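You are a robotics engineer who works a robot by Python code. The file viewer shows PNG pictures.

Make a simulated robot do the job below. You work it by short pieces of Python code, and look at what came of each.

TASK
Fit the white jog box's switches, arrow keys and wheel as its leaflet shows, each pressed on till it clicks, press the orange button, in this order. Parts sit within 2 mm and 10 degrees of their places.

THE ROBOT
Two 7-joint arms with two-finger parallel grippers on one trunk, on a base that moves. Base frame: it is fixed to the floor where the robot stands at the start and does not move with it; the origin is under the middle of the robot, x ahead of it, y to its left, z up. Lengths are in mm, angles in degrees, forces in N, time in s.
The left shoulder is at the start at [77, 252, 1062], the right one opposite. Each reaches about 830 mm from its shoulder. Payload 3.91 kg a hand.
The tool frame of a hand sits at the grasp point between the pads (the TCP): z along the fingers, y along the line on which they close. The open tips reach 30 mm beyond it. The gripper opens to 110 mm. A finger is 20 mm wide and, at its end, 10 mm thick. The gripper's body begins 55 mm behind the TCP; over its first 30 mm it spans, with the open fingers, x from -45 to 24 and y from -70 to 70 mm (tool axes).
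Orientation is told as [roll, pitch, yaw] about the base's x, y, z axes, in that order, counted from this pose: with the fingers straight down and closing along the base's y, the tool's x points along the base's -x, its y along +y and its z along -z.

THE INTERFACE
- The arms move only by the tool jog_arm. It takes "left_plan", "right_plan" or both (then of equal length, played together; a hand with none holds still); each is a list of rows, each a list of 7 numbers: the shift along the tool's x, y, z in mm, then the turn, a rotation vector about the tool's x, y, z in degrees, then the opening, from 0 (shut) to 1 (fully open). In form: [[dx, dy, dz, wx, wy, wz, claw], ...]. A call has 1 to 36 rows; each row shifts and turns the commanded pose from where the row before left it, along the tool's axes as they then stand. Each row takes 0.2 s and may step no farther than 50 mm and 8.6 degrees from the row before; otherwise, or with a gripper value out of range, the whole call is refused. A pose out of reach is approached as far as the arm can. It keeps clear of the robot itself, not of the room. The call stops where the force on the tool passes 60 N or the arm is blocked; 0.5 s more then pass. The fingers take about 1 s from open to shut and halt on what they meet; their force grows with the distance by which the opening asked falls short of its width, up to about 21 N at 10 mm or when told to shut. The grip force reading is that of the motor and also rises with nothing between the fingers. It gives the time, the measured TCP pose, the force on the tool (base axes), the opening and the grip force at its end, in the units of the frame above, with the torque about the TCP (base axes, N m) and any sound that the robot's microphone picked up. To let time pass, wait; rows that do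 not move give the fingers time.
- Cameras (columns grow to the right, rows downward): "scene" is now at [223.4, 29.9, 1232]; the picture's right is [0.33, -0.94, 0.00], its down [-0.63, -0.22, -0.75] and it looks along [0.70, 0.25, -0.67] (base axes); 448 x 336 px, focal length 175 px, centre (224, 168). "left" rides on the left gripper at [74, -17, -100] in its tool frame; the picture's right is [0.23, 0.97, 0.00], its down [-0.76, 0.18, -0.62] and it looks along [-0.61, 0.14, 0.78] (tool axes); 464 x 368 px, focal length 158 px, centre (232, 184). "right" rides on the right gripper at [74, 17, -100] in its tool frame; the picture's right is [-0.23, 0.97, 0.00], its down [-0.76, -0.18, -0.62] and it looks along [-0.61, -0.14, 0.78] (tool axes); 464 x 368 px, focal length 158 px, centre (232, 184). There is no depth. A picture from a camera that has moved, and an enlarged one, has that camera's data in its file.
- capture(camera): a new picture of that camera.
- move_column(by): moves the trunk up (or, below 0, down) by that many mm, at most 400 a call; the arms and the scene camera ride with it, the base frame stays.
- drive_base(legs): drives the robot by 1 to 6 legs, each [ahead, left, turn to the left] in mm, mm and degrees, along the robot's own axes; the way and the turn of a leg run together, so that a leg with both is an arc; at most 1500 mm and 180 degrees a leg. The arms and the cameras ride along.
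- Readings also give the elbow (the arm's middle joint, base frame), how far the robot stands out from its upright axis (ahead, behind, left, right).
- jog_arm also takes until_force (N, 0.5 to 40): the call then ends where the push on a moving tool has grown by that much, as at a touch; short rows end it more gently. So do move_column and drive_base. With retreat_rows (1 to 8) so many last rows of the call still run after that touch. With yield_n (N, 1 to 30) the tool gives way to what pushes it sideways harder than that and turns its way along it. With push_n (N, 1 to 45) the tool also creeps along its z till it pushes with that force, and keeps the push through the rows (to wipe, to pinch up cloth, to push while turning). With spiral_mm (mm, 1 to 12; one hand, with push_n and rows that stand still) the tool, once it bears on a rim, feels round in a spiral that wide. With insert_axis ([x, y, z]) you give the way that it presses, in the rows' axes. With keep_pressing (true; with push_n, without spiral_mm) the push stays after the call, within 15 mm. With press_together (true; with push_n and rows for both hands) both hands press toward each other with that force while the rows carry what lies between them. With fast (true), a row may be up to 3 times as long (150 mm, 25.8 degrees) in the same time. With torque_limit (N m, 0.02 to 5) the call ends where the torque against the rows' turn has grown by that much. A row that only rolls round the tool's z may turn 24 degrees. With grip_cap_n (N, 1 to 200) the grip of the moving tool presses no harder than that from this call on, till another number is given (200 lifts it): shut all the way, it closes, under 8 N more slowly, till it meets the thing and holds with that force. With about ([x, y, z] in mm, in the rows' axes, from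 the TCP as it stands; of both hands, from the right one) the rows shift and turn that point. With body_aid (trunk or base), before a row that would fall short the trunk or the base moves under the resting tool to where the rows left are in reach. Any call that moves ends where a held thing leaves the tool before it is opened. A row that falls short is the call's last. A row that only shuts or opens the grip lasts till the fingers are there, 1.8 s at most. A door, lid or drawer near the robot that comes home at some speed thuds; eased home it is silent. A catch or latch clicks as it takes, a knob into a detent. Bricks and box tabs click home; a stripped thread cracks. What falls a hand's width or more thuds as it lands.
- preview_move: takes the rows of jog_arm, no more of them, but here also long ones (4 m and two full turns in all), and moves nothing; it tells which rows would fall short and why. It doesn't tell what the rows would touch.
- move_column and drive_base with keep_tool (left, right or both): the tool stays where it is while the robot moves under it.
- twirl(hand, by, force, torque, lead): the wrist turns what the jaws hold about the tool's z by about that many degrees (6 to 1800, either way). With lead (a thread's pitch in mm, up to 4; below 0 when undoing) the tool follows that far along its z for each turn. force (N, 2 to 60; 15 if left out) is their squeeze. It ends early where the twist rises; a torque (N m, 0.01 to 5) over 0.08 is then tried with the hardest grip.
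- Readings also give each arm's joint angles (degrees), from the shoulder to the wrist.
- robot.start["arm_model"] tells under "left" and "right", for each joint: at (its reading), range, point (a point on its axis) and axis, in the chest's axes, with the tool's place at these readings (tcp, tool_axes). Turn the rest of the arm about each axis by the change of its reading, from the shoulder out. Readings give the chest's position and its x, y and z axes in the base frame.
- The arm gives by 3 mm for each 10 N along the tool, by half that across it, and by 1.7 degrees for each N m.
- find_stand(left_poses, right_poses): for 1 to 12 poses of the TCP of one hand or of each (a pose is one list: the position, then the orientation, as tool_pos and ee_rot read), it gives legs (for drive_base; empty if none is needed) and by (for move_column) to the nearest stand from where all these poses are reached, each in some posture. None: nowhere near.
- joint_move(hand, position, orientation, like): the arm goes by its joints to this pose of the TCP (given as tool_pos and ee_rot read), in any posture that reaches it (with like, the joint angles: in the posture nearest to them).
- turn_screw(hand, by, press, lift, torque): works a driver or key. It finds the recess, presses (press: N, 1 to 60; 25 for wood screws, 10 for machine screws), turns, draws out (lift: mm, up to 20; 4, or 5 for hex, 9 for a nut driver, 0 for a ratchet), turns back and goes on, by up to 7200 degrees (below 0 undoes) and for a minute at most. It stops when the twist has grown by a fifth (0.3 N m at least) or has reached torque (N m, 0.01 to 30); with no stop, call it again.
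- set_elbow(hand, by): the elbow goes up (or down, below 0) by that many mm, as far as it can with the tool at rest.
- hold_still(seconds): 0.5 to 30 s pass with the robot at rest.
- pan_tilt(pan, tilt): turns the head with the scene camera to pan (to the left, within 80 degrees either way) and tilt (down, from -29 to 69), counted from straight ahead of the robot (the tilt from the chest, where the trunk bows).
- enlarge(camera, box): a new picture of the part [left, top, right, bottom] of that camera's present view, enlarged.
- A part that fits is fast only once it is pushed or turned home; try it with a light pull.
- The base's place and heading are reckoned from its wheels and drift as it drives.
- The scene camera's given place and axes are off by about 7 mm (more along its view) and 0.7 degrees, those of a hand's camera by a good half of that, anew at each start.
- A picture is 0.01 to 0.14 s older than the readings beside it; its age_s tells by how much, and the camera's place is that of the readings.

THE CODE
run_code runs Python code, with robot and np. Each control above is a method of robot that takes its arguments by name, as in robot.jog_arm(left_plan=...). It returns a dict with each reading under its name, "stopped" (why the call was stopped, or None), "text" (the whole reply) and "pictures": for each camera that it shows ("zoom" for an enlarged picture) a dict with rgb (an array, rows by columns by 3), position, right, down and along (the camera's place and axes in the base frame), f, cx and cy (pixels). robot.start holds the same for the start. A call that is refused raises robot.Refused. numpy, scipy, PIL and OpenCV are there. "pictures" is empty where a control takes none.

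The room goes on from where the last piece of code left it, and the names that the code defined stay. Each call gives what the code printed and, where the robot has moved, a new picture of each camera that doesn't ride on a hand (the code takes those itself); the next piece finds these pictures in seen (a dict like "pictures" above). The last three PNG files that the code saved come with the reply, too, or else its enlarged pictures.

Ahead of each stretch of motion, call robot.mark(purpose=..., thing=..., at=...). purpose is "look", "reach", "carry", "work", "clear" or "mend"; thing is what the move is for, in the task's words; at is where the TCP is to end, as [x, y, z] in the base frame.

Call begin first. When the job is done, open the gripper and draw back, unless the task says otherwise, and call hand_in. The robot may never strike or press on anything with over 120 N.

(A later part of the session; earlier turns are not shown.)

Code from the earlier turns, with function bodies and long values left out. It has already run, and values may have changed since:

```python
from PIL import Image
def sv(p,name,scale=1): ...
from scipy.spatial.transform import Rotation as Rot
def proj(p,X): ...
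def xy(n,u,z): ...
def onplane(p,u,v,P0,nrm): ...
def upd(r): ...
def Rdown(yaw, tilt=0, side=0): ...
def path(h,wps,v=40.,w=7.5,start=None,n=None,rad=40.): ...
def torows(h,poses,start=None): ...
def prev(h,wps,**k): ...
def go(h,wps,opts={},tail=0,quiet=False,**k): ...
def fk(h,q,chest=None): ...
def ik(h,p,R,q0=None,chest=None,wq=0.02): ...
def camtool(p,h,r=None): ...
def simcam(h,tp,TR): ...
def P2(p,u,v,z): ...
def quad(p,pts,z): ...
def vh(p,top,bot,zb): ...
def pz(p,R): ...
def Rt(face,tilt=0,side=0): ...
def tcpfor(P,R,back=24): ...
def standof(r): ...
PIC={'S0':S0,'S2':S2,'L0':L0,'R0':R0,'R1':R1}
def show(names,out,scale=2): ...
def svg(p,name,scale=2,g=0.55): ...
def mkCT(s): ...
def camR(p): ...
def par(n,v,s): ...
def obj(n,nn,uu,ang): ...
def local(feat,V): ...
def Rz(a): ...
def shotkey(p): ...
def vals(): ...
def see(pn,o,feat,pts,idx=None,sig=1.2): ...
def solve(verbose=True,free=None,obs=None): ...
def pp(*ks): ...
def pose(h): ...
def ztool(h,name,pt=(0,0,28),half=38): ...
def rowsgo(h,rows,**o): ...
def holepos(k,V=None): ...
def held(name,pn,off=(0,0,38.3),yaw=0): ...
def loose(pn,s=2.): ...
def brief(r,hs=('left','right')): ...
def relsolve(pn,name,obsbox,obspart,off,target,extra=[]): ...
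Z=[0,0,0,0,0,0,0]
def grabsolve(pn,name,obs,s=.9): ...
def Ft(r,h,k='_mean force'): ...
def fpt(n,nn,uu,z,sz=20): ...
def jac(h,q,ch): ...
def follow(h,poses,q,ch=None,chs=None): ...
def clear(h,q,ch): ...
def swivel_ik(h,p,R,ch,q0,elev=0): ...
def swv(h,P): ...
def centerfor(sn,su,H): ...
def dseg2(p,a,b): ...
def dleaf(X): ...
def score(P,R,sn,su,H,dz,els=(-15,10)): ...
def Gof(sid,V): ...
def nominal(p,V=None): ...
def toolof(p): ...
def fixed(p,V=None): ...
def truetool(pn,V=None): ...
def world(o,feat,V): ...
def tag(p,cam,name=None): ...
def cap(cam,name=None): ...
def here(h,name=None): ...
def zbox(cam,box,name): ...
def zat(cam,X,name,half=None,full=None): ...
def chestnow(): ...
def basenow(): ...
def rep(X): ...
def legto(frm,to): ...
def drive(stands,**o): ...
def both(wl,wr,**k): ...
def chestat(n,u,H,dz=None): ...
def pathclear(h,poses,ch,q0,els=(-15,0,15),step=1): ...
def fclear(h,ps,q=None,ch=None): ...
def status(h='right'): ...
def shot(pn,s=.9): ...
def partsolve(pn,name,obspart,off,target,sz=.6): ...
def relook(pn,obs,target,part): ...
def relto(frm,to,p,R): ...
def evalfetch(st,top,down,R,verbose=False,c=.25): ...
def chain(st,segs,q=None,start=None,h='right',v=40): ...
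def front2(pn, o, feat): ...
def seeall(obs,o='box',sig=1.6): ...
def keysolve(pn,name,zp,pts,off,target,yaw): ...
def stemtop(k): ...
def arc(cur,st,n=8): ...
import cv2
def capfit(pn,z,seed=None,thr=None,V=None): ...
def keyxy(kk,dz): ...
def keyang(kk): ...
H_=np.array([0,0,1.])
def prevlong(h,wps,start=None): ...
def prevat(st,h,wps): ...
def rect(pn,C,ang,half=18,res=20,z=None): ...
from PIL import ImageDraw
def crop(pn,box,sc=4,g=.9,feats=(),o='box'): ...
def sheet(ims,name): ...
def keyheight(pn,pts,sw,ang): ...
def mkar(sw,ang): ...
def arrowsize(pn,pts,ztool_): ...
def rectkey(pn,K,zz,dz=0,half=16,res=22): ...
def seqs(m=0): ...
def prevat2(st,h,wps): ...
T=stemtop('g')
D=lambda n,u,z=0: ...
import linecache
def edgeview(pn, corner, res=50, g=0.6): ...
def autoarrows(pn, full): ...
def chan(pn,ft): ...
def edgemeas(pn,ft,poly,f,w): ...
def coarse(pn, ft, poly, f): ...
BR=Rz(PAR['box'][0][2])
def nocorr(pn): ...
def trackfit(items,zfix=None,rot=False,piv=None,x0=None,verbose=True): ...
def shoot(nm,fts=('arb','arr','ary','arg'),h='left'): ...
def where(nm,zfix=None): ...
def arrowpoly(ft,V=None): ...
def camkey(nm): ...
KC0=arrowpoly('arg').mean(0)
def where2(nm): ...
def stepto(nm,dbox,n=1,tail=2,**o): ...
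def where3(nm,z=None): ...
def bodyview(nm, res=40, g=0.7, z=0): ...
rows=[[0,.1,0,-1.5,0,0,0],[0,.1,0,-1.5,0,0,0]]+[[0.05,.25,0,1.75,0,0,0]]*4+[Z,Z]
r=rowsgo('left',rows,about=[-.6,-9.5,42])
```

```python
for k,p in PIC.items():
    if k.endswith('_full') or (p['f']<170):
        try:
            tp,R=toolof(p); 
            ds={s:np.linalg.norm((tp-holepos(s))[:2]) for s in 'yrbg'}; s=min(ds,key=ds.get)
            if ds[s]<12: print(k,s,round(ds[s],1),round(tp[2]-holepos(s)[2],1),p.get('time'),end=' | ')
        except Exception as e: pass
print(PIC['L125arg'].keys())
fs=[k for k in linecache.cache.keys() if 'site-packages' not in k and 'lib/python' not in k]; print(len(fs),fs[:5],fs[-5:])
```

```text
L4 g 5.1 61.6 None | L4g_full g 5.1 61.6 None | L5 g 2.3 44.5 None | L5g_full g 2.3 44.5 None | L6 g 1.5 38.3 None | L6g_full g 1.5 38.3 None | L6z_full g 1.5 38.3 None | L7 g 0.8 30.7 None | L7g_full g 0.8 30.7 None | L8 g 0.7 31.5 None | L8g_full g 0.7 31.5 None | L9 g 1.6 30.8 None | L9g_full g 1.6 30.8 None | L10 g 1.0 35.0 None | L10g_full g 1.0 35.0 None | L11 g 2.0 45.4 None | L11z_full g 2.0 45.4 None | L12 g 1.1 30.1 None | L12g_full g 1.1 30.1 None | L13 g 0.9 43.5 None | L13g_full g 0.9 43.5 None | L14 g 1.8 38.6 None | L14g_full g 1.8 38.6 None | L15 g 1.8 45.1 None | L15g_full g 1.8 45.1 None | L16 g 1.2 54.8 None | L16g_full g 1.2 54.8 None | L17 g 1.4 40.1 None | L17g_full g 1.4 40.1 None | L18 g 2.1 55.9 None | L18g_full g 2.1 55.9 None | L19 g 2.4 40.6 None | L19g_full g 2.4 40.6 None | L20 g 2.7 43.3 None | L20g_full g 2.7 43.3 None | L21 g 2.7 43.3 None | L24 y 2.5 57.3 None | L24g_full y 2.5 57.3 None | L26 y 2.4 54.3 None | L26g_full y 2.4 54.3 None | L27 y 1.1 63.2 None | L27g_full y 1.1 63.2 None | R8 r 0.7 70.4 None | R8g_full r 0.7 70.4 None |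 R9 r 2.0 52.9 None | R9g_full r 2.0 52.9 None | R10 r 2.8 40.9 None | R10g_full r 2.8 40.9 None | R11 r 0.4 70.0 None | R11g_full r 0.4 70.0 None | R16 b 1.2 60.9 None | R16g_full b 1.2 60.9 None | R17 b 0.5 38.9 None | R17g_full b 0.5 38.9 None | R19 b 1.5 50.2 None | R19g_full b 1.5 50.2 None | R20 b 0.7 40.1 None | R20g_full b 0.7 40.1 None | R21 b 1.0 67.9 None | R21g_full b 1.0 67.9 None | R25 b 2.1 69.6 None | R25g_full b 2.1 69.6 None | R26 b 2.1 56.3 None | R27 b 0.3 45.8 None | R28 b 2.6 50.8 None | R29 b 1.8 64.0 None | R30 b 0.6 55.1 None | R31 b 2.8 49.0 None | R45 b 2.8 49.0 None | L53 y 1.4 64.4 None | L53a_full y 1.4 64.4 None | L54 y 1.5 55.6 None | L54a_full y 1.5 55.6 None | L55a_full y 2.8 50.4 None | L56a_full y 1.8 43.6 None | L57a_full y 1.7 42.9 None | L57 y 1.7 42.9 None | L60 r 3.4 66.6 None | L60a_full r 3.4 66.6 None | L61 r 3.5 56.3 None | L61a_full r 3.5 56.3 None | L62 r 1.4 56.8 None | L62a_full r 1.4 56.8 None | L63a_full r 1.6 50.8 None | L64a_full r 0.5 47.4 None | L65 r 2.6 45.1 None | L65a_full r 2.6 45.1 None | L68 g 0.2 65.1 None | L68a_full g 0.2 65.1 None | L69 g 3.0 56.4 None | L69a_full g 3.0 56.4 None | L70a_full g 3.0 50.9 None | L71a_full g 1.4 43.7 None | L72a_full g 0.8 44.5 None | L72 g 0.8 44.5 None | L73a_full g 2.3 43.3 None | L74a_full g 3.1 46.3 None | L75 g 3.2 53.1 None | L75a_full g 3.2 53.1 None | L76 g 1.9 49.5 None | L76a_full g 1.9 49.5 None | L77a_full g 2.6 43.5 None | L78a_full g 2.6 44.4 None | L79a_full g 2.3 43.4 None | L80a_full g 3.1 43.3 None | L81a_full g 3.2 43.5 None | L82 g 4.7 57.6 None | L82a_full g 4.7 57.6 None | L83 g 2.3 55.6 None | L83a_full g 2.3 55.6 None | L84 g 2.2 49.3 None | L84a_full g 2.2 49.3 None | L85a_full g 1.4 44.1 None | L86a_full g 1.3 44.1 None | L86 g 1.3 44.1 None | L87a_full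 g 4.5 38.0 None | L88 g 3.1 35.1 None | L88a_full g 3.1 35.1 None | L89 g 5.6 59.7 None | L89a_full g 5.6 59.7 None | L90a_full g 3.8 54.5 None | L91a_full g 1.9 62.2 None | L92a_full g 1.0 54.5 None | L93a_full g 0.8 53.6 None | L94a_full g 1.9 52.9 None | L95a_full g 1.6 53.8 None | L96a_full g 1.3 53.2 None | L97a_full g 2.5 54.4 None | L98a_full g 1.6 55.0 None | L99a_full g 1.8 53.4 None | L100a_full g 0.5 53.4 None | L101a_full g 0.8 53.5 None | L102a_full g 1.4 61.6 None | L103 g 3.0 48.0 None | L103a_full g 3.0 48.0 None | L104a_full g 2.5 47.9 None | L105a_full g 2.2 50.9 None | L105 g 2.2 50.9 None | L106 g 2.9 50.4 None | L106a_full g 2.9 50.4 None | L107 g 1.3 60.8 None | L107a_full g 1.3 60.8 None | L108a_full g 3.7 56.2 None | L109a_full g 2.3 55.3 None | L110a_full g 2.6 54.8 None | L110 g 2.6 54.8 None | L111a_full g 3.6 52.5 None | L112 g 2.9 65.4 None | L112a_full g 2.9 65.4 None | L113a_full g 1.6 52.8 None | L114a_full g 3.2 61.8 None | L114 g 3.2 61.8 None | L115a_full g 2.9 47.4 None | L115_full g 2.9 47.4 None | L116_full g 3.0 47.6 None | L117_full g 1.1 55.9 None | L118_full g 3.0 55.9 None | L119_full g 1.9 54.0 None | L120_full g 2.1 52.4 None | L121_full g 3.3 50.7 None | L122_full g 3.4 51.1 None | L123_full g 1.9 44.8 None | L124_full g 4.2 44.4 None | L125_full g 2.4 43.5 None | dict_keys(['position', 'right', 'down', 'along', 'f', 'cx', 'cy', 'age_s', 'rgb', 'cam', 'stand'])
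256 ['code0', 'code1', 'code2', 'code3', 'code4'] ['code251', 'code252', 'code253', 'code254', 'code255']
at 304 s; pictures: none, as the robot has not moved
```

```python
import re
out=[]
for i in range(256):
    ls=linecache.cache['code%d'%i][2]
    sel=[l.strip() for l in ls if re.search(r'rowsgo\(|jog_arm\(|push_n|robot\.mark',l) and not l.strip().startswith('def ')]
    nm=sorted(set(re.findall(r"'([LR]\d+)",''.join(ls))),key=lambda s:int(s[1:]))[-1:]
    if any('rowsgo(' in s or 'push_n' in s for s in sel):
        out.append('%d %s: '%(i,nm)+' || '.join(re.sub(r',at=.*','',re.sub(r'robot\.mark\(purpose=','M(',s)).split('; print')[0][:230] for s in sel))
print('\n'.join(out[:75]))
```

```text
,.127]]*6+[[0,0,0,0,0,0,.127]]*2) || r=rowsgo('left',[[0,0,-7,0,0,0,.127]]*3+[[0,0,0,0,0,0,.127]]*2)
60 ['L24']: r=rowsgo('left',[[2.0,-1.3,2.9,0,0,-.7,.16],[0,0,0,0,0,0,0]]) || M('carry',thing='yellow switch'
62 []: M('work',thing='yellow switch' || r=rowsgo('left',[[-.1,.6,4,0,0,0,0],[0,0,4,0,0,0,0]]) || r=rowsgo('left',[Z]*3,push_n=28,spiral_mm=2) || r=upd(robot.jog_arm(left_plan=[[0,0,-dz,0,0,0,0],Z,Z]))
63 ['L25']: r=rowsgo('left',[[0,0,-1.4,0,0,0,0],Z,Z]) || M('mend',thing='green switch' || r=rowsgo('left',[[0,0,2.5,0,0,0,.2]])
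64 ['L26']: M('mend',thing='yellow switch' || r=rowsgo('left',[[0,0,-5,0,0,0,0],[0,0,-12,0,0,0,0],[0,0,-10,0,0,0,0],[0,0,0,0,0,0,0],[0,0,9,0,0,0,0],[0,0,7,0,0,0,0]])
65 ['L26']: r=rowsgo('left',[[d[0]-.2,d[1]-.4,d[2]/2,0,0,0,0],[0,0,d[2]/2-1.5,0,0,0,0]]) || r=rowsgo('left',[Z]*3,push_n=30,spiral_mm=2)
67 []: M('mend',thing='yellow switch' || r=rowsgo('left',[[0,0,4.5,0,0,0,0]]*4+[Z]+[[.6,0,-7,0,0,0,0]]*2+[Z]*3) || r=upd(robot.jog_arm(left_plan=[[float(s[0]),float(s[1]),-1.2,0,0,0,0],Z,Z,Z]))
68 []: r=rowsgo('left',[[0,0,-4.5,0,0,0,0]]*2+[Z]+[[-.5,0,4.5,0,0,0,0]]+[[0,0,4.5,0,0,0,0]]*4+[Z]+[[.3,0,-7,0,0,0,0]]*2+[Z]*3) || r=upd(robot.jog_arm(left_plan=[[float(s[0]),float(s[1]),-1.4,0,0,0,0],Z,Z,Z]))
69 ['L27']: r=rowsgo('left',[[0,0,-2.5,0,0,0,0],Z]+[[-.4,-.4,4.5,0,0,0,0]]+[[0,0,4.5,0,0,0,0]]*4+[Z,Z]) || M('clear',thing='yellow switch' || r=rowsgo('left',[[.3,0,-9,0,0,0,0],[0,0,0,0,0,0,.14],[.4,0,-9,0,0,0,.14],[0,0,-10,0,0,0,.16],[0,0,-14,0,0,0,.2]])
89 ['R7']: r=rowsgo('right',[[0,.4,3.3,0,0,0,.16],[0,0,0,0,0,0,0]]) || M('carry',thing='red switch'
92 ['R9']: r=rowsgo('right',[[d[0],d[1],9,0,0,.5,0],[0,0,8,0,0,0,0]])
94 ['R11']: M('work',thing='red switch' || r=rowsgo('right',[Z]*3,push_n=30,spiral_mm=2) || M('clear',thing='red switch' || r=rowsgo('right',[[0,0,1.5,0,0,0,.145],[0,0,-6,0,0,0,.145],[0,0,-12,0,0,0,.16],[0,0,-14,0,0,0,.2]])
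99 ['R15']: r=rowsgo('right',[[c[0],c[1],c[2]-47.3,0,0,-dy,.16],[0,0,0,0,0,0,.16],[0,0,0,0,0,0,0]]) || M('carry',thing='blue switch'
103 ['R18']: M('work',thing='blue switch' || r=rowsgo('right',[[d[0],d[1],6,0,0,.4,0],[0,0,4.5,0,0,0,0]]) || r=rowsgo('right',[Z]*3,push_n=30,spiral_mm=2) || M('clear',thing='blue switch' || r=rowsgo('right',[[0,0,1.5,0,0,0,.145],[0,0,-6,0,0,0,.145],[0,0,-12,0,0,0,.16],[0,0,-14,0,0,0,.2]])
104 ['R17']: r=rowsgo('right',[[0,0,3,0,0,0,0]]*5+[Z,Z],until_force=36)
105 ['R19']: M('mend',thing='blue switch' || r=rowsgo('right',[[0,0,-8,0,0,0,0],[-.5,0,-7,0,0,0,0],[0,0,-4,0,0,0,0],[0,0,-6,0,0,0,0],[0,0,-6,0,0,0,0],Z,[0,0,4,0,0,0,0]])
106 ['R20']: r=rowsgo('right',[[d[0],d[1],max(0,d[2]-2),0,0,0,0]]) || r=rowsgo('right',[Z]*3,push_n=32,spiral_mm=2)
107 ['R22']: M('clear',thing='blue switch' || r=rowsgo('right',[[0,0,1.5,0,0,0,.145],[0,0,-6,0,0,0,.145],[0,0,-12,0,0,0,.16],[0,0,-14,0,0,0,.2]]) || M('reach',thing='blue arrow key'
109 ['R25']: r=rowsgo('right',[[c[0],c[1],c[2]-32.5,0,0,-dy,.3],[0,0,0,0,0,0,.3],[0,0,0,0,0,0,0]]) || M('carry',thing='blue arrow key'
112 ['R26']: r=rowsgo('right',[[d[0],d[1],7,0,0,dy,0],[0,0,6,0,0,0,0]])
113 ['R27']: M('work',thing='blue arrow key' || r=rowsgo('right',[[d[0],d[1],max(0,d[2]-1),0,0,0,0]]+[[0,0,2,0,0,0,0]]*6+[Z,Z],until_force=6)
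114 ['R28']: M('mend',thing='blue arrow key' || r=rowsgo('right',[[0,0,-2.5,0,0,0,0]]*3+[Z,Z])
115 ['R30']: r=rowsgo('right',[[0,0,2.5,0,0,0,0],[0,0,0,0,0,0,.31],[-.6,0,-7,0,0,0,.31],[-.6,0,-7,0,0,0,.31],[0,0,0,0,0,0,.04]]) || r=rowsgo('right',[[0,0,4,0,0,0,.04]]*5+[[0,0,0,0,0,0,.04]]*3)
116 []: r=rowsgo('right',[[0,-.5,2.6,0,0,0,.04]]*2+[[0,0,0,0,0,0,.04]]*3)
117 ['R31']: r=rowsgo('right',[[0,0,-10,0,0,0,c],[0,0,-11,0,0,0,c],[0,0,-3,0,0,0,.31],[.4,0,6,0,0,0,.31],[.4,0,6,0,0,0,.31],[0,0,0,0,0,0,.31]])
134 ['R49']: M('reach',thing='wheel' || r=rowsgo('right',[[0.6,-0.8,13,0,0,0,.47],[0.3,-0.4,10,0,0,0,.44],[0,0,4,0,0,0,.42],[0,0,0,0,0,0,0]],grip_cap_n=200)
145 ['L52']: M('reach',thing='yellow arrow key' || r=rowsgo('left',[[1.1,-.3,11,0,0,0,.33],[.5,0,6.5,0,0,0,.3],[0,0,2.5,0,0,0,.29],[0,0,0,0,0,0,0]],grip_cap_n=200)
149 ['L54']: M('carry',thing='yellow arrow key' || r=rowsgo('left',[[-1.2,-2.0,4,0,0,0,0],[-.55,-.85,3,0,0,0,0],[0,0,1.5,0,0,0,0]])
151 ['L55']: M('work',thing='yellow arrow key' || r=rowsgo('left',[[.4,-.12,1.5,0,0,0,0],[0,0,1.7,0,0,0,0],[0,0,1.6,0,0,0,0],Z,Z,Z])
152 ['L56']: r=rowsgo('left',[[.35,0,1.5,0,0,0,0],[0,0,1.8,0,0,0,0],[0,0,1.8,0,0,0,0],[0,0,1.5,0,0,0,0],Z,Z,Z])
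153 ['L57']: M('clear',thing='yellow arrow key' || r=rowsgo('left',[[-.25,.55,0,0,0,0,0],[0,0,0,0,0,0,.32]])
158 ['L59']: M('reach',thing='red arrow key' || r=rowsgo('left',[[-.9,-1.3,10.5,0,0,0,.33],[-.4,-.5,6.3,0,0,0,.3],[0,0,2.5,0,0,0,.29],[0,0,0,0,0,0,0]])
163 ['L61']: M('carry',thing='red arrow key' || r=rowsgo('left',[[-3.,-.8,4,0,0,0,0],[-1.35,-.35,3.3,0,0,0,0],[0,0,1.6,0,0,0,0]])
165 ['L62']: M('work',thing='red arrow key' || r=rowsgo('left',[[1.35,-.2,.3,0,0,0,0],[0,0,1.0,0,0,0,0],Z,Z])
167 ['L63']: r=rowsgo('left',[[.1,.15,1.5,0,0,0,0],[0,0,1.6,0,0,0,0],[0,0,1.5,0,0,0,0],Z,Z,Z])
168 ['L64']: r=rowsgo('left',[[.15,.15,1.5,0,0,0,0],[.1,.08,1.8,0,0,0,0],[.1,.07,1.8,0,0,0,0],[.1,.05,1.5,0,0,0,0],Z,Z,Z])
169 ['L65']: M('clear',thing='red arrow key' || r=rowsgo('left',[[.1,.35,0,0,0,0,0],[0,0,0,0,0,0,.32]])
173 ['L67']: M('reach',thing='green arrow key' || r=rowsgo('left',[[-1.2,-.2,10,0,0,0,.35],[-.9,-.1,11.5,0,0,0,.33],[-.2,0,6.3,0,0,0,.3],[0,0,2.5,0,0,0,.29],[0,0,0,0,0,0,0]])
176 ['L69']: M('carry',thing='green arrow key' || r=rowsgo('left',[[-.55,1.0,4,0,0,0,0],[-.25,.4,3.2,0,0,0,0],[0,0,1.6,0,0,0,0],Z])
178 ['L70']: M('work',thing='green arrow key' || r=rowsgo('left',[[.65,-.1,2.0,0,0,0,0],[.05,0,1.8,0,0,0,0],[.05,0,1.7,0,0,0,0],Z,Z,Z])
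179 ['L71']: r=rowsgo('left',[[-.05,0,1.5,0,0,0,0],[0,0,1.8,0,0,0,0],[.05,0,1.8,0,0,0,0],[.05,0,1.5,0,0,0,0],Z,Z,Z])
180 ['L72']: M('mend',thing='green switch' || r=rowsgo('left',[[-.7,0,.5,0,0,0,0],[-.1,0,1.5,0,0,0,0],[0,0,1.5,0,0,0,0],Z,Z,Z])
183 ['L73']: r=rowsgo('left',[[-.15,.15,-1.2,0,0,0,0],[-.1,.05,-1.0,0,0,0,0],Z,Z,Z])
184 ['L74']: r=rowsgo('left',[[-.2,0,-1.4,0,0,0,0],[-.2,0,-1.2,0,0,0,0],Z,Z,Z])
185 ['L75']: r=rowsgo('left',[[-.35,-.5,-1.5,0,0,0,0],[-.15,-.3,-2.5,0,0,0,0],[0,0,-2.5,0,0,0,0],[0,0,-1.0,0,0,0,0],Z,Z,Z])
187 ['L76']: r=rowsgo('left',[[.6,.5,1.2,0,0,0,0],[.1,.1,1.8,0,0,0,0],[0,0,1.2,0,0,0,0],Z,Z,Z])
189 ['L77']: r=rowsgo('left',[[-.35,.5,.3,0,0,0,0],[0,0,1.5,0,0,0,0],[0,0,2.2,0,0,0,0],[0,0,2.5,0,0,0,0],[0,0,2.2,0,0,0,0],Z,Z,Z])
190 ['L78']: r=rowsgo('left',[[.05,.25,2.,0,0,0,0],[0,.15,2.,0,0,0,0],[0,0,1.5,0,0,0,0],Z,Z,Z])
191 ['L79']: r=rowsgo('left',[[.2,.45,0,0,0,0,0],[.2,.45,0,0,0,0,0],[.1,.35,0,0,0,0,0],Z,Z,Z])
192 ['L80']: r=rowsgo('left',[[.4,.3,0,0,0,0,0],[.4,.3,0,0,0,0,0],[.3,.15,0,0,0,0,0],Z,Z,Z])
193 ['L81']: r=rowsgo('left',[[0.05,0,-1,0,0,0,0],[0.05,0,-1,0,0,0,0],[0,0,-1,0,0,0,0],Z,Z,Z])
194 ['L82']: M('mend',thing='green switch' || r=rowsgo('left',[[-.25,-.6,-3,0,0,0,0],[-.1,-.35,-4,0,0,0,0],[.1,0,-5,0,0,0,0],[.2,0,-5,0,0,0,0],[0,0,-2,0,0,0,0],Z,Z])
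196 ['L83']: r=rowsgo('left',[[-.8,-1.2,-2.5,0,0,0,0],[-.7,-1.1,0,0,0,0,0],[-.1,-.1,2.0,0,0,0,0],[0,0,1.2,0,0,0,0],Z,Z])
198 ['L84']: M('mend',thing='green switch' || r=rowsgo('left',[[0,0,2.2,0,0,0,0],[0,0,2.5,0,0,0,0],[0,0,2.0,0,0,0,0],Z,Z,Z])
199 ['L85']: r=rowsgo('left',[[-.55,.2,.6,0,0,0,0],[-.1,.1,2.0,0,0,0,0],[0,.1,2.5,0,0,0,0],[0,.1,2.0,0,0,0,0],Z,Z,Z])
200 ['L86']: r=rowsgo('left',[[0.05,0,1.5,0,0,0,0],[.1,.1,1.7,0,0,0,0],[.1,.1,1.6,0,0,0,0],Z,Z,Z])
201 []: L=[l for l in src.split('\n') if ('rowsgo(' in l or 'robot.mark' in l or 'jog_arm' in l or 'hold_still' in l) and not l.startswith('def')] || if L and ('until_force' in src or 'push_n' in src or "purpose='work'" in src or "purpose='mend'" in src): print(k)
202 []: L=[l for l in src.split('\n') if ('rowsgo(' in l or 'jog_arm(' in l or 'hold_still' in l or (l.strip().startswith('#') and n>20)) and not l.startswith('def')]
204 ['L87']: r=rowsgo('left',[[0,-.05,1.8,0,0,0,0],[0,-.05,1.8,0,0,0,0],[0,-.05,1.8,0,0,0,0],[0,0,1.4,0,0,0,0],Z,Z,Z])
at 304 s; pictures: none, as the robot has not moved
```

```python
txt='\n'.join(out)
i=txt.index('\n60 ['); j=txt.index('\n204 [')
print(txt[:i][-7000:].replace(',0,0,0,0]',']').replace('r=rowsgo',''))
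print('.....')
print(txt[j:][:8000].replace(',0,0,0,0]',']').replace('r=rowsgo',''))
```

```text
30 ['L3']: r=upd(robot.jog_arm(**{h+'_plan':[[float(x) for x in w] for w in rows]},**o)); CL[h]=rows[-1][6]; brief(r,(h,)); return r || ('left',[[-1.5,1.5,2,0,0,0,.27],[0,0,0]])
36 ['L6']: M('work',thing='green switch' || ('left',[[-1,.8,2.5],[0,0,2]]+[[0,0,2]]*5,until_force=7)
38 ['L7']: ('left',[[.6,-.9,0]]) || ('left',[[0,0,0]]*4,push_n=25,spiral_mm=2)
40 ['L8']: ('left',[[0,0,1.5]]*8,until_force=30)
41 ['L9']: ('left',[[0,0,-6],[0,0,-5.5],[0,0,0],[0,0,0]]) || ('left',[[0,0,-1.5]]*2+[[0,0,0]]*3)
42 ['L10']: ('left',[[0,0,-2]]*2+[[0,0,0]]*2)
43 ['L11']: M('mend',thing='green switch' || ('left',[[s[0],s[1],-3],[0,0,-5],[0,0,0]])
44 ['L12']: ('left',[[s[0],s[1],3],[0,0,2.5]]) || ('left',[[0,0,0]]*3,push_n=10,spiral_mm=2)
45 ['L13']: M('work',thing='green switch' || ('left',[[0,0,0,0,0,0,.245],[0,0,-6,0,0,0,.245],[0,0,-7,0,0,0,.245],[0,0,0,0,0,0,.127]])
46 ['L14']: ('left',[[0,-.9,2,0,0,0,.127]]+[[0,0,3,0,0,0,.127]]*6+[[0,0,0,0,0,0,.127]]*2,until_force=32)
47 ['L15']: ('left',[[0,0,-8,0,0,0,.127],[0,0,-8.5,0,0,0,.127],[0,0,0],[0,0,-2.5],[0,0,-2.5],[0,0,0],[0,0,0]])
48 ['L16']: M('mend',thing='green switch' || ('left',[[s[0],s[1],-4],[0,0,-5],[0,0,0]])
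50 ['L17']: ('left',[[1.6,.2,4],[0,0,3]]) || ('left',[[0,0,0]]*3,push_n=28,spiral_mm=2)
51 []: M('work',thing='green switch' || ('left',[[0,0,-1.5],[0,0,-1.5],Z,Z,Z]) || ('left',[[0,0,-min(2,(fz+3.2)/1.8)],Z,Z,Z])
52 ['L18']: M('mend',thing='green switch' || ('left',[[s[0],s[1],-5],[0,0,-7],[0,0,-3],Z])
53 ['L19']: ('left',[[-.7,.4,4],[0,0,3]]) || ('left',[Z]*3,push_n=38,spiral_mm=2)
55 ['L20']: M('mend',thing='green switch' || ('left',[[0,0,0,0,0,0,.127]]+[[0,0,3,0,0,0,.127]]*6+[[0,0,0,0,0,0,.127]]*2) || ('left',[[0,0,-7,0,0,0,.127]]*3+[[0,0,0,0,0,0,.127]]*2)
.....

204 ['L87']: ('left',[[0,-.05,1.8],[0,-.05,1.8],[0,-.05,1.8],[0,0,1.4],Z,Z,Z])
205 ['L88']: ('left',[[.1,.1,-2.5],[0,0,-2.3],[0,0,0,0,0,0,.32]])
207 ['L89']: M('mend',thing='green switch' || ('left',[[0,0,-up*.4,0,0,0,.32],[d[0]*.5,d[1]*.5,-up*.6-2,0,0,0,.32],[0,0,0,0,0,0,.04],[d[0]*.5,d[1]*.5,2.5,0,0,0,.04],Z[:6]+[.04]])
208 ['L90']: ('left',[[d[0],d[1],g*.5,0,0,0,c],[0,0,g*.5+3.5,0,0,0,c],[.1,.15,4,0,0,0,c],[.15,.2,4,0,0,0,c],[.15,.2,4,0,0,0,c],[.1,.15,3,0,0,0,c]]+[Z[:6]+[c]]*3)
209 ['L91']: ('left',[[-.2,-.3,-10,0,0,0,c],[-.2,-.3,-11,0,0,0,c],[0,0,-3,0,0,0,c],Z[:6]+[c]])
211 ['L92']: M('mend',thing='green switch' || ('left',[[.2,-.8,5,0,0,0,c],[0,0,4.5,0,0,0,c],[.3,.1,4,0,0,0,c],[.35,.1,4,0,0,0,c],[.35,.1,4,0,0,0,c]]+[Z[:6]+[c]]*3)
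212 ['L93']: ('left',[[0,.6,0,0,0,0,c],[-.15,.6,0,0,0,0,c],[-.25,.5,0,0,0,0,c]]+[Z[:6]+[c]]*3)
213 ['L94']: ('left',[[1.0,.5,0,0,0,0,c],[.9,.6,0,0,0,0,c],[0,.5,0,0,0,0,c],[0,.3,0,0,0,0,c]]+[Z[:6]+[c]]*3)
214 ['L95']: ('left',[[.15,.3,.3,0,0,0,c],[.1,.3,.3,0,0,0,c]]+[Z[:6]+[c]]*3)
215 ['L96']: ('left',[[.45,.25,.2,0,0,0,c],[.4,.25,.2,0,0,0,c]]+[Z[:6]+[c]]*4)
216 ['L97']: ('left',[[-1.5,-2.0,-1,0,0,0,c],[-.7,-.7,-3,0,0,0,c],[-.6,-.55,-3,0,0,0,c],[-.5,-.45,-2.6,0,0,0,c],[-.35,-.3,-2.4,0,0,0,c]]+[Z[:6]+[c]]*3)
217 ['L98']: ('left',[[.2,-.55,0,0,0,0,c],[.15,-.35,0,0,0,0,c],[.05,-.25,0,0,0,0,c]]+[Z[:6]+[c]]*3)
218 ['L99']: ('left',[[.1,-.5,0,0,0,0,c],[.1,-.3,0,0,0,0,c],[0,-.25,0,0,0,0,c]]+[Z[:6]+[c]]*3)
219 ['L100']: ('left',[[.25,.4,3,0,0,0,c]]+[[.55,.45,3,0,0,0,c]]*4+[Z[:6]+[c]]*3)
220 ['L101']: ('left',[[-.1,-.3,-3,0,0,0,c],[-.4,-.55,-3,0,0,0,c],[-.55,-.65,-3,0,0,0,c],[-.55,-.65,-3,0,0,0,c]]+[Z[:6]+[c]]*3)
221 ['L102']: ('left',[[-1.0,.6,-1.5,0,0,0,c],[-.35,-.3,-1.5,0,0,0,c],[-.3,-.3,-1.5,0,0,0,c],[0,0,-3,0,0,0,c],[0,0,-4,0,0,0,c]]+[Z[:6]+[c]]*3)
222 ['L103']: M('work',thing='green arrow key' || ('left',[[0,0,0,0,0,0,.29],[-.8,.3,6.5,0,0,0,.29],[-.4,.2,5,0,0,0,.29],[0,0,2,0,0,0,.29],Z[:6]+[.29]])
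223 ['L104']: ('left',[[0,.3,0,0,0,0,.29],Z,Z,Z],grip_cap_n=2)
224 ['L105']: ('left',[[0,.2,-1.5],[0,.1,-1.5],[0,0,-1.5],Z,Z,Z])
226 ['L106']: M('mend',thing='green switch' || ('left',[[-.1,.4,.7],[-.1,.15,.8],Z,[0,0,0,0,0,0,.29],Z[:6]+[.29]])
227 ['L107']: ('left',[[0,0,-up*.5,0,0,0,.29],[d[0]*.5,d[1]*.5,-up*.5-2,0,0,0,.29],[0,0,0,0,0,0,c],[d[0]*.5,d[1]*.5,2.5,0,0,0,c],Z[:6]+[c]],grip_cap_n=200)
228 ['L108']: ('left',[[0,0,2.2,0,0,0,c],[0,0,2.0,0,0,0,c],[0,0,1.6,0,0,0,c]]+[Z[:6]+[c]]*3)
229 ['L109']: ('left',[[.35,0,.5,0,0,0,c],[.3,.25,2,0,0,0,c],[.4,.35,2.2,0,0,0,c],[.4,.35,2.2,0,0,0,c]]+[Z[:6]+[c]]*3)
230 ['L110']: ('left',[[-.35,-.5,-2.2,0,0,0,c],[-.55,-.4,-2.2,0,0,0,c],[-.4,-.25,-1.8,0,0,0,c],[0,0,-1.2,0,0,0,c]]+[Z[:6]+[c]]*3)
232 ['L111']: M('mend',thing='green switch' || ('left',[[0,0,-5.5,0,0,0,c],[0,0,0,0,0,0,.29],[d[0]*.6,d[1]*.6+.3,(d[2]+5.5)*.5,0,0,0,.29],[d[0]*.4,d[1]*.4+.3,(d[2]+5.5)*.35,0,0,0,.29],[0,0,(d[2]+5.5)*.15,0,0,0,.29],Z,[0,.2,-2.2],[0,.15,-2.3],Z],grip_cap
233 ['L112']: ('left',[[0,-1.0,.3],[0,0,0,0,0,0,.29],[0,0,-7,0,0,0,.29],[0,-.2,-7,0,0,0,.29],[0,0,0,0,0,0,c],[0,0,1.5,0,0,0,c],Z[:6]+[c]],grip_cap_n=200)
234 ['L113']: ('left',[[d[0],d[1],tot/3,0,0,0,c],[1.1,.8,tot/3,0,0,0,c],[1.7,1.3,tot/3,0,0,0,c]]+[Z[:6]+[c]]*4)
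235 ['L114']: ('left',[[-1.5,-1.1,-10,0,0,0,c],[-1.1,-.7,-11,0,0,0,c],[0,0,-4,0,0,0,c]]+[Z[:6]+[c]]*2)
240 ['L115']: M('mend',thing='green switch' || ('left',[Z[:6]+[.29],[d[0],d[1],7.3,0,0,0,.29],[0,0,7.3,0,0,0,.29],Z[:6]+[.29]])
244 ['L116']: ('left',[Z,Z,Z])
245 ['L117']: ('left',[[.3,-.1,-4],[0,0,-5],[0,0,-4],[0,0,2],[0,0,2],Z,Z])
246 ['L118']: ('left',[[*d_]]*n+[Z]*tail,**o)
251 ['L123']: M('work',thing='green switch' || ('left',[[.35,.2,.1],[0,0,6.2],[1.6,1.0,7.0],Z,Z])
252 ['L124']: ('left',[[.3,.2,0,-1.5,0,0,0],[.3,.1,0,-1.5,0,0,0],[0,0,0,-1.0,0,0,0],Z,Z],about=[-.6,-9.5,42])
254 ['L125']: ('left',rows,about=[-.6,-9.5,42])
at 304 s; pictures: none, as the robot has not moved
```

```python
ks=[k for k in PIC if re.match(r'R(27|28|29|30|31)',k)]; print(ks)
sheet([crop(k,(0,0,928,736),.62,.8) for k in ('R28a','R29a')],'a.png')
sheet([crop(k,(0,0,928,736),.62,.8) for k in ('R30a','R31a')],'b.png')
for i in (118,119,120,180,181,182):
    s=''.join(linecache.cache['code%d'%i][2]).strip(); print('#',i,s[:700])
```

```text
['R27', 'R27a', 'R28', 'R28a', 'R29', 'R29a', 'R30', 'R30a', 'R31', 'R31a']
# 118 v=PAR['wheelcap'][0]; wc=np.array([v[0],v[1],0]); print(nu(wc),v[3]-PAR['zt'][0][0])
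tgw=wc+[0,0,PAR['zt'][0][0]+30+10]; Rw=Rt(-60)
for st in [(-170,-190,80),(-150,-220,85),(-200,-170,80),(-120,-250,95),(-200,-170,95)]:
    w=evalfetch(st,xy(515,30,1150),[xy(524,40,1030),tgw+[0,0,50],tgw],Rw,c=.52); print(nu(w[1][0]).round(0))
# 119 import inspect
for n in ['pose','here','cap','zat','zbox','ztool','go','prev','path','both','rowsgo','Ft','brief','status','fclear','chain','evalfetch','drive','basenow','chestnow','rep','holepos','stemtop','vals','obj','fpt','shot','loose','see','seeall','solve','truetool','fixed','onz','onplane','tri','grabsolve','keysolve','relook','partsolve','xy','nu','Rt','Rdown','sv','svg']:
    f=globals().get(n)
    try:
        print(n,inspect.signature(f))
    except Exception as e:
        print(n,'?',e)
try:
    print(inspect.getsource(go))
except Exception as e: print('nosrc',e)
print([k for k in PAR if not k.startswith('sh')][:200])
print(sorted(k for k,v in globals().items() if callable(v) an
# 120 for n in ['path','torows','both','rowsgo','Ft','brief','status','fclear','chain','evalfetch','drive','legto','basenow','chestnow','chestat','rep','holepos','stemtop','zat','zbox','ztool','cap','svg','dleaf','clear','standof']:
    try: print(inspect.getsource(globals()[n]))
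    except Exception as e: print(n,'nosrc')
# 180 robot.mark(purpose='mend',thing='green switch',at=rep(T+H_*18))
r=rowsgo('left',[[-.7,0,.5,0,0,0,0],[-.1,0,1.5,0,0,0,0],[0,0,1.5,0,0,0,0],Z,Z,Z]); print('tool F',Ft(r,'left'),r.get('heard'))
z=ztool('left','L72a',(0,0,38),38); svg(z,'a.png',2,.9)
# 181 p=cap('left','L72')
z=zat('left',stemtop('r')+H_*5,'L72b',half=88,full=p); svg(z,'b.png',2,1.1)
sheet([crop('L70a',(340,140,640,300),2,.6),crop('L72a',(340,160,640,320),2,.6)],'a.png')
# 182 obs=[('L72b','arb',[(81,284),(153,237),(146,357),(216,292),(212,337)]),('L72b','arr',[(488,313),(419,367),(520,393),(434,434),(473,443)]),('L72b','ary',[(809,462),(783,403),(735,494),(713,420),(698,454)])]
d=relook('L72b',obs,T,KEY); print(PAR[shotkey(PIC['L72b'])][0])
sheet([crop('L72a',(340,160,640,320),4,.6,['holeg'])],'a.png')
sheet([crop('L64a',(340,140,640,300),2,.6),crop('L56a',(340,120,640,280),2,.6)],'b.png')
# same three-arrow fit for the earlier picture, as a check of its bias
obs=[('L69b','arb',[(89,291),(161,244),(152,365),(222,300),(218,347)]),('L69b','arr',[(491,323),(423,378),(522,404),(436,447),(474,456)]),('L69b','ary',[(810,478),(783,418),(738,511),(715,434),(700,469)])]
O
at 304 s; pictures: a.png, b.png
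```

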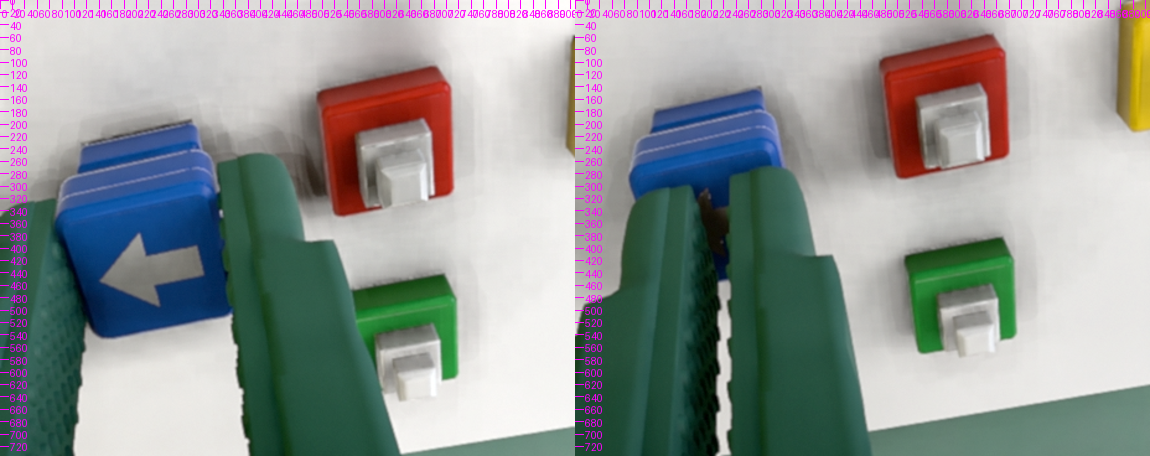

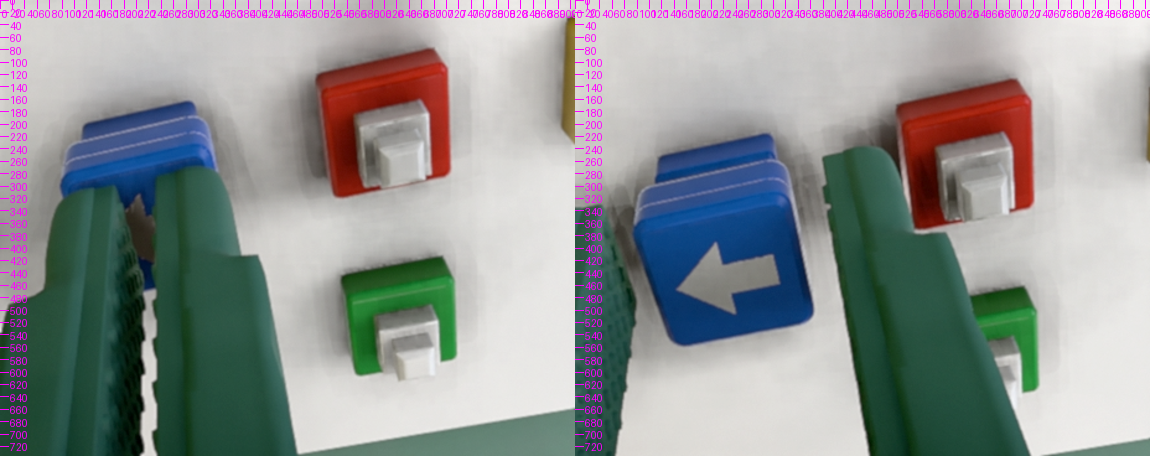

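```python
def plateview(pn,res=30,g=.7,off=(0,0)):
    f=nocorr(pn); a=(np.arange(32*res)+.5)/res-16; b=(np.arange(7*res)+.5)/res-13; A,B=np.meshgrid(a,b)
    X=holepos('g')+(A[...,None]+off[1])*BR[:,1]+(B[...,None]+off[0])*BR[:,0]
    uv=proj(f,X); im=cv2.remap(np.ascontiguousarray(PIC[pn]['rgb']),(uv[...,0]-.5).astype(np.float32),(uv[...,1]-.5).astype(np.float32),cv2.INTER_CUBIC); im=((im/255.)**g*255).astype(np.uint8)
    I=Image.fromarray(im); ImageDraw.Draw(I).text((450,5),pn,fill=(255,0,0)); return np.asarray(I)
ks=['L69a','L70a','L71a','L90a','L92a','L95a','L96a','L99a','L100a','L101a','L109a','L113a']
ims=[plateview(k,off=(3.5,1.5)) for k in ks]
Image.fromarray(np.hstack([np.vstack(ims[:6]),np.vstack(ims[6:])])).save('a.png')
```

```text
at 304 s; pictures: a.png
```

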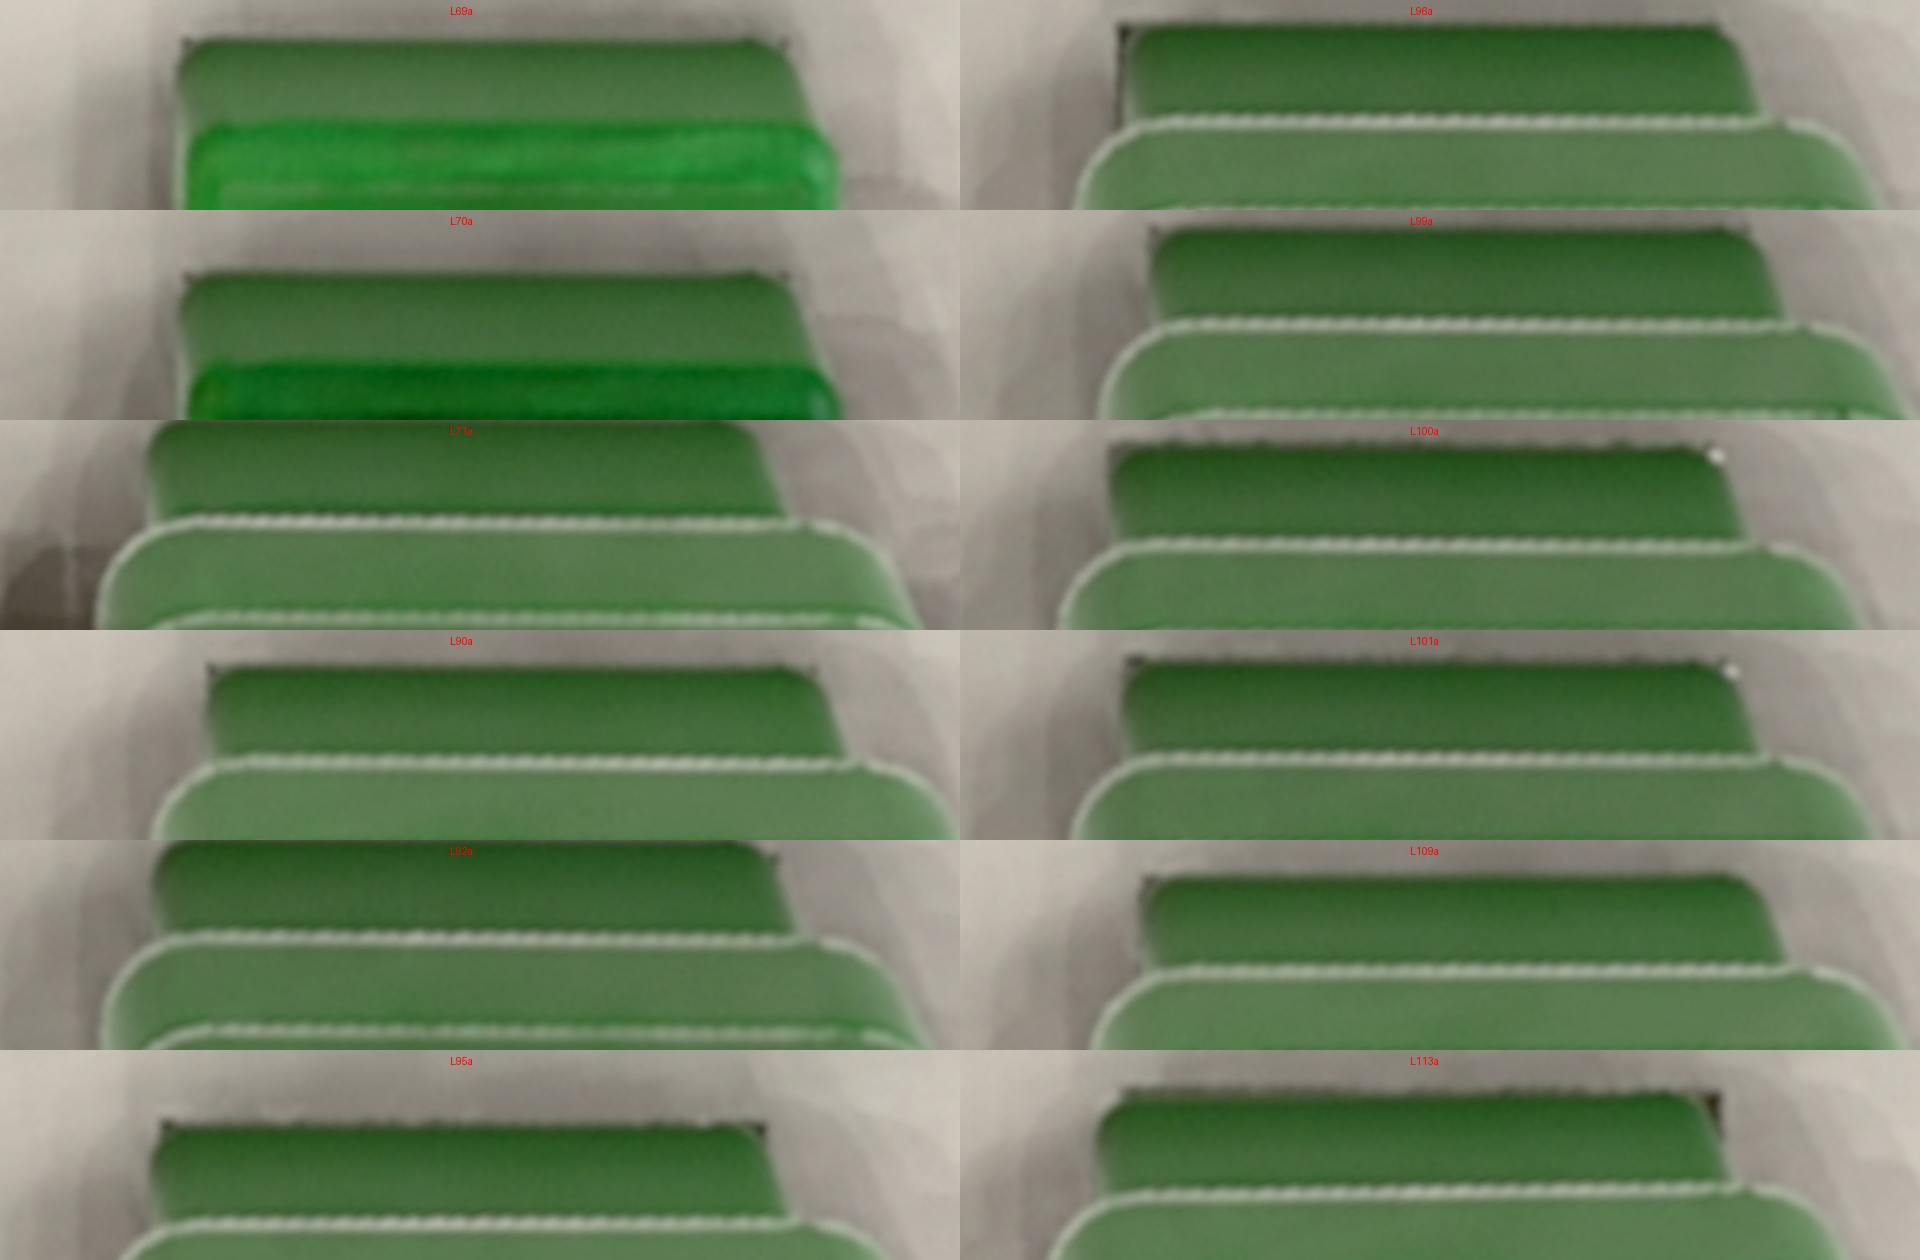

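```python
c=.04
robot.mark(purpose='mend',thing='green switch',at=rep(T+H_*(6.4+30+2)))
r=rowsgo('left',[[-1.7,-1.7,-4.5,0,0,0,0],[0,0,0,0,0,0,.29],[-.3,-.1,-8.5,0,0,0,.29],[0,0,-9,0,0,0,.29],[0,0,0,0,0,0,c],[0,0,2,0,0,0,c],Z[:6]+[c]]); print(Ft(r,'left','_contact_force'),r.get('heard'))
def shoot2(nm):
    shoot(nm); xf,pv=trackfit([(nm+ft,ft) for ft in ('arb','arr','ary')],piv=KC0,verbose=False)
    tp,R=toolof(PIC[nm+'arg']); tip=BR.T@(tp+R@np.array([0,0,30.])-KC0)-xf[:3]; print(nm,'fingertips - key top (box axes)',tip.round(2)); return tip
tip=shoot2('L126')
Image.fromarray(np.vstack([bodyview(n) for n in ('L116','L125','L126')])).save('b.png')
sv(PIC['L126arg'],'a.png',2)
```

```text
t 306.9 stopped: None
left [589.0, 580.3, 917.5] [0.0, -0.4, -25.5] F [0.1, -0.4, 0.3] mean None T [-0.02, -0.01, -0.04] w 5.1 0.4 J [89.1, 59.1, -104.0, 109.4, -102.9, 70.5, -126.7] E [505.5, 858.5, 1214.6]
[-0.26 -0.32 -0.3 ] None
L126 fingertips - key top (box axes) [-0.28  0.21 -0.12]
at 307 s; pictures: scene, b.png, a.png
```

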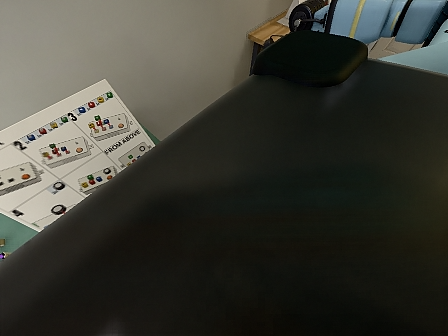

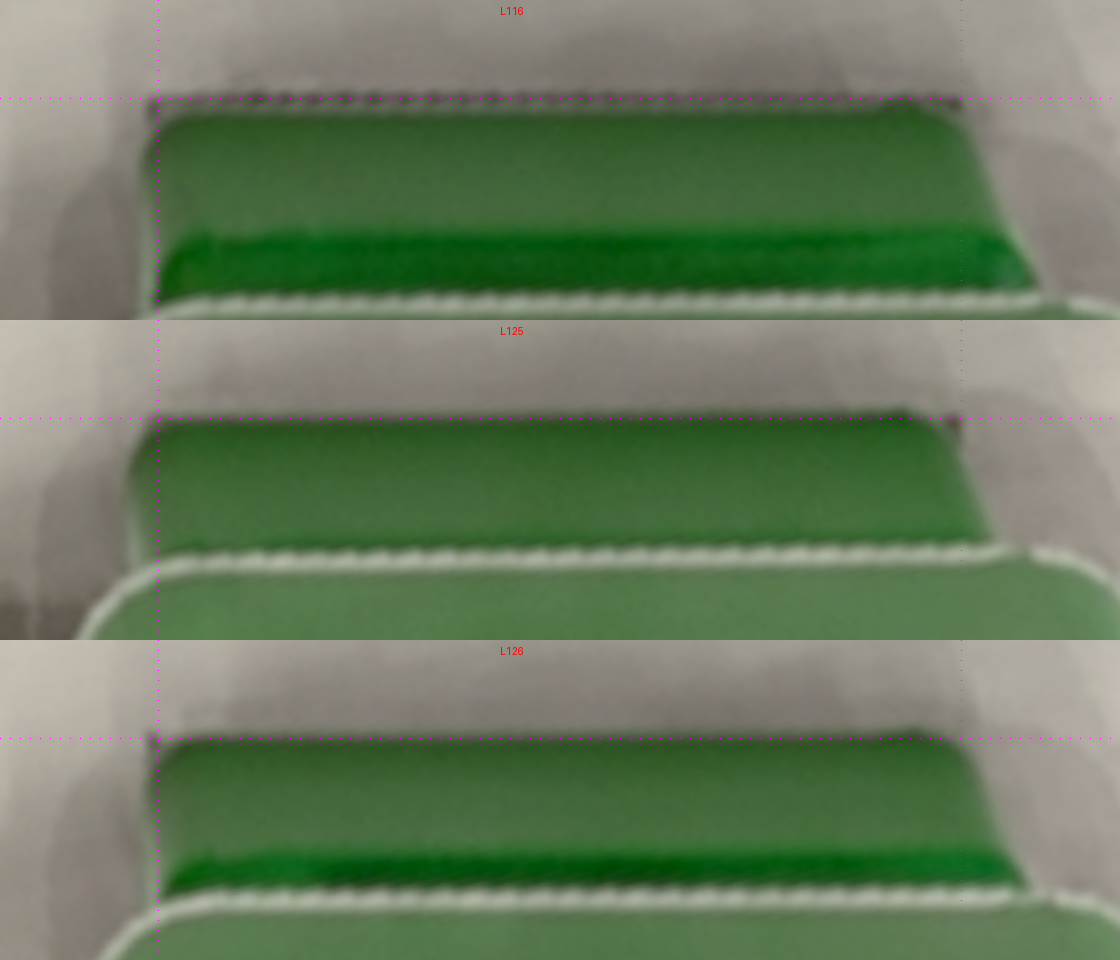

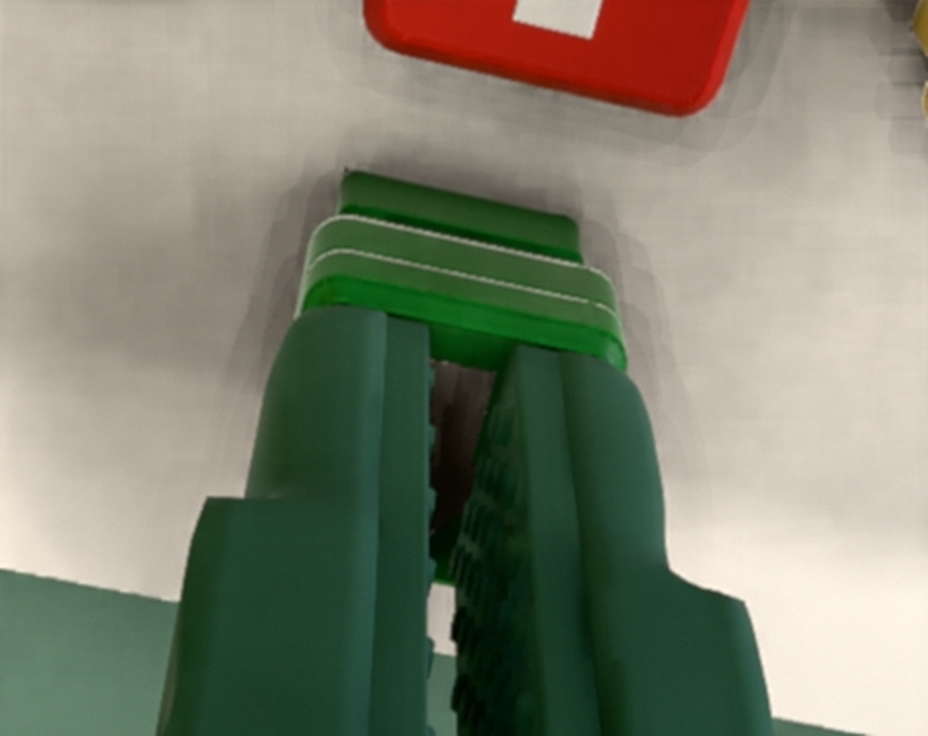

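```python
robot.mark(purpose='work',thing='green switch',at=rep(T+H_*(6.4+30-4)))
r=rowsgo('left',[[-.1,-.1,3,0,0,0,c]]+[[1.05,.7,4.2,0,0,0,c]]*5+[Z[:6]+[c]]*5); print(Ft(r,'left'),r.get('heard'))
tip=shoot2('L127')
Image.fromarray(np.vstack([bodyview(n) for n in ('L126','L127')])).save('b.png')
sv(PIC['L127arg'],'a.png',2)
```

```text
t 309.1 stopped: None
left [587.9, 581.7, 914.9] [-0.3, -1.2, -25.5] F [-0.4, 1.3, 47.2] mean [-0.6, 0.68, 47.84] T [0.09, 0.06, -0.04] w 5.1 0.7 J [88.3, 59.4, -103.7, 109.2, -103.9, 69.6, -126.7] E [503.8, 860.0, 1210.0]
[ -0.17   0.1  -47.85] None
L127 fingertips - key top (box axes) [-0.49  0.31 -3.03]
at 309 s; pictures: scene, b.png, a.png
```

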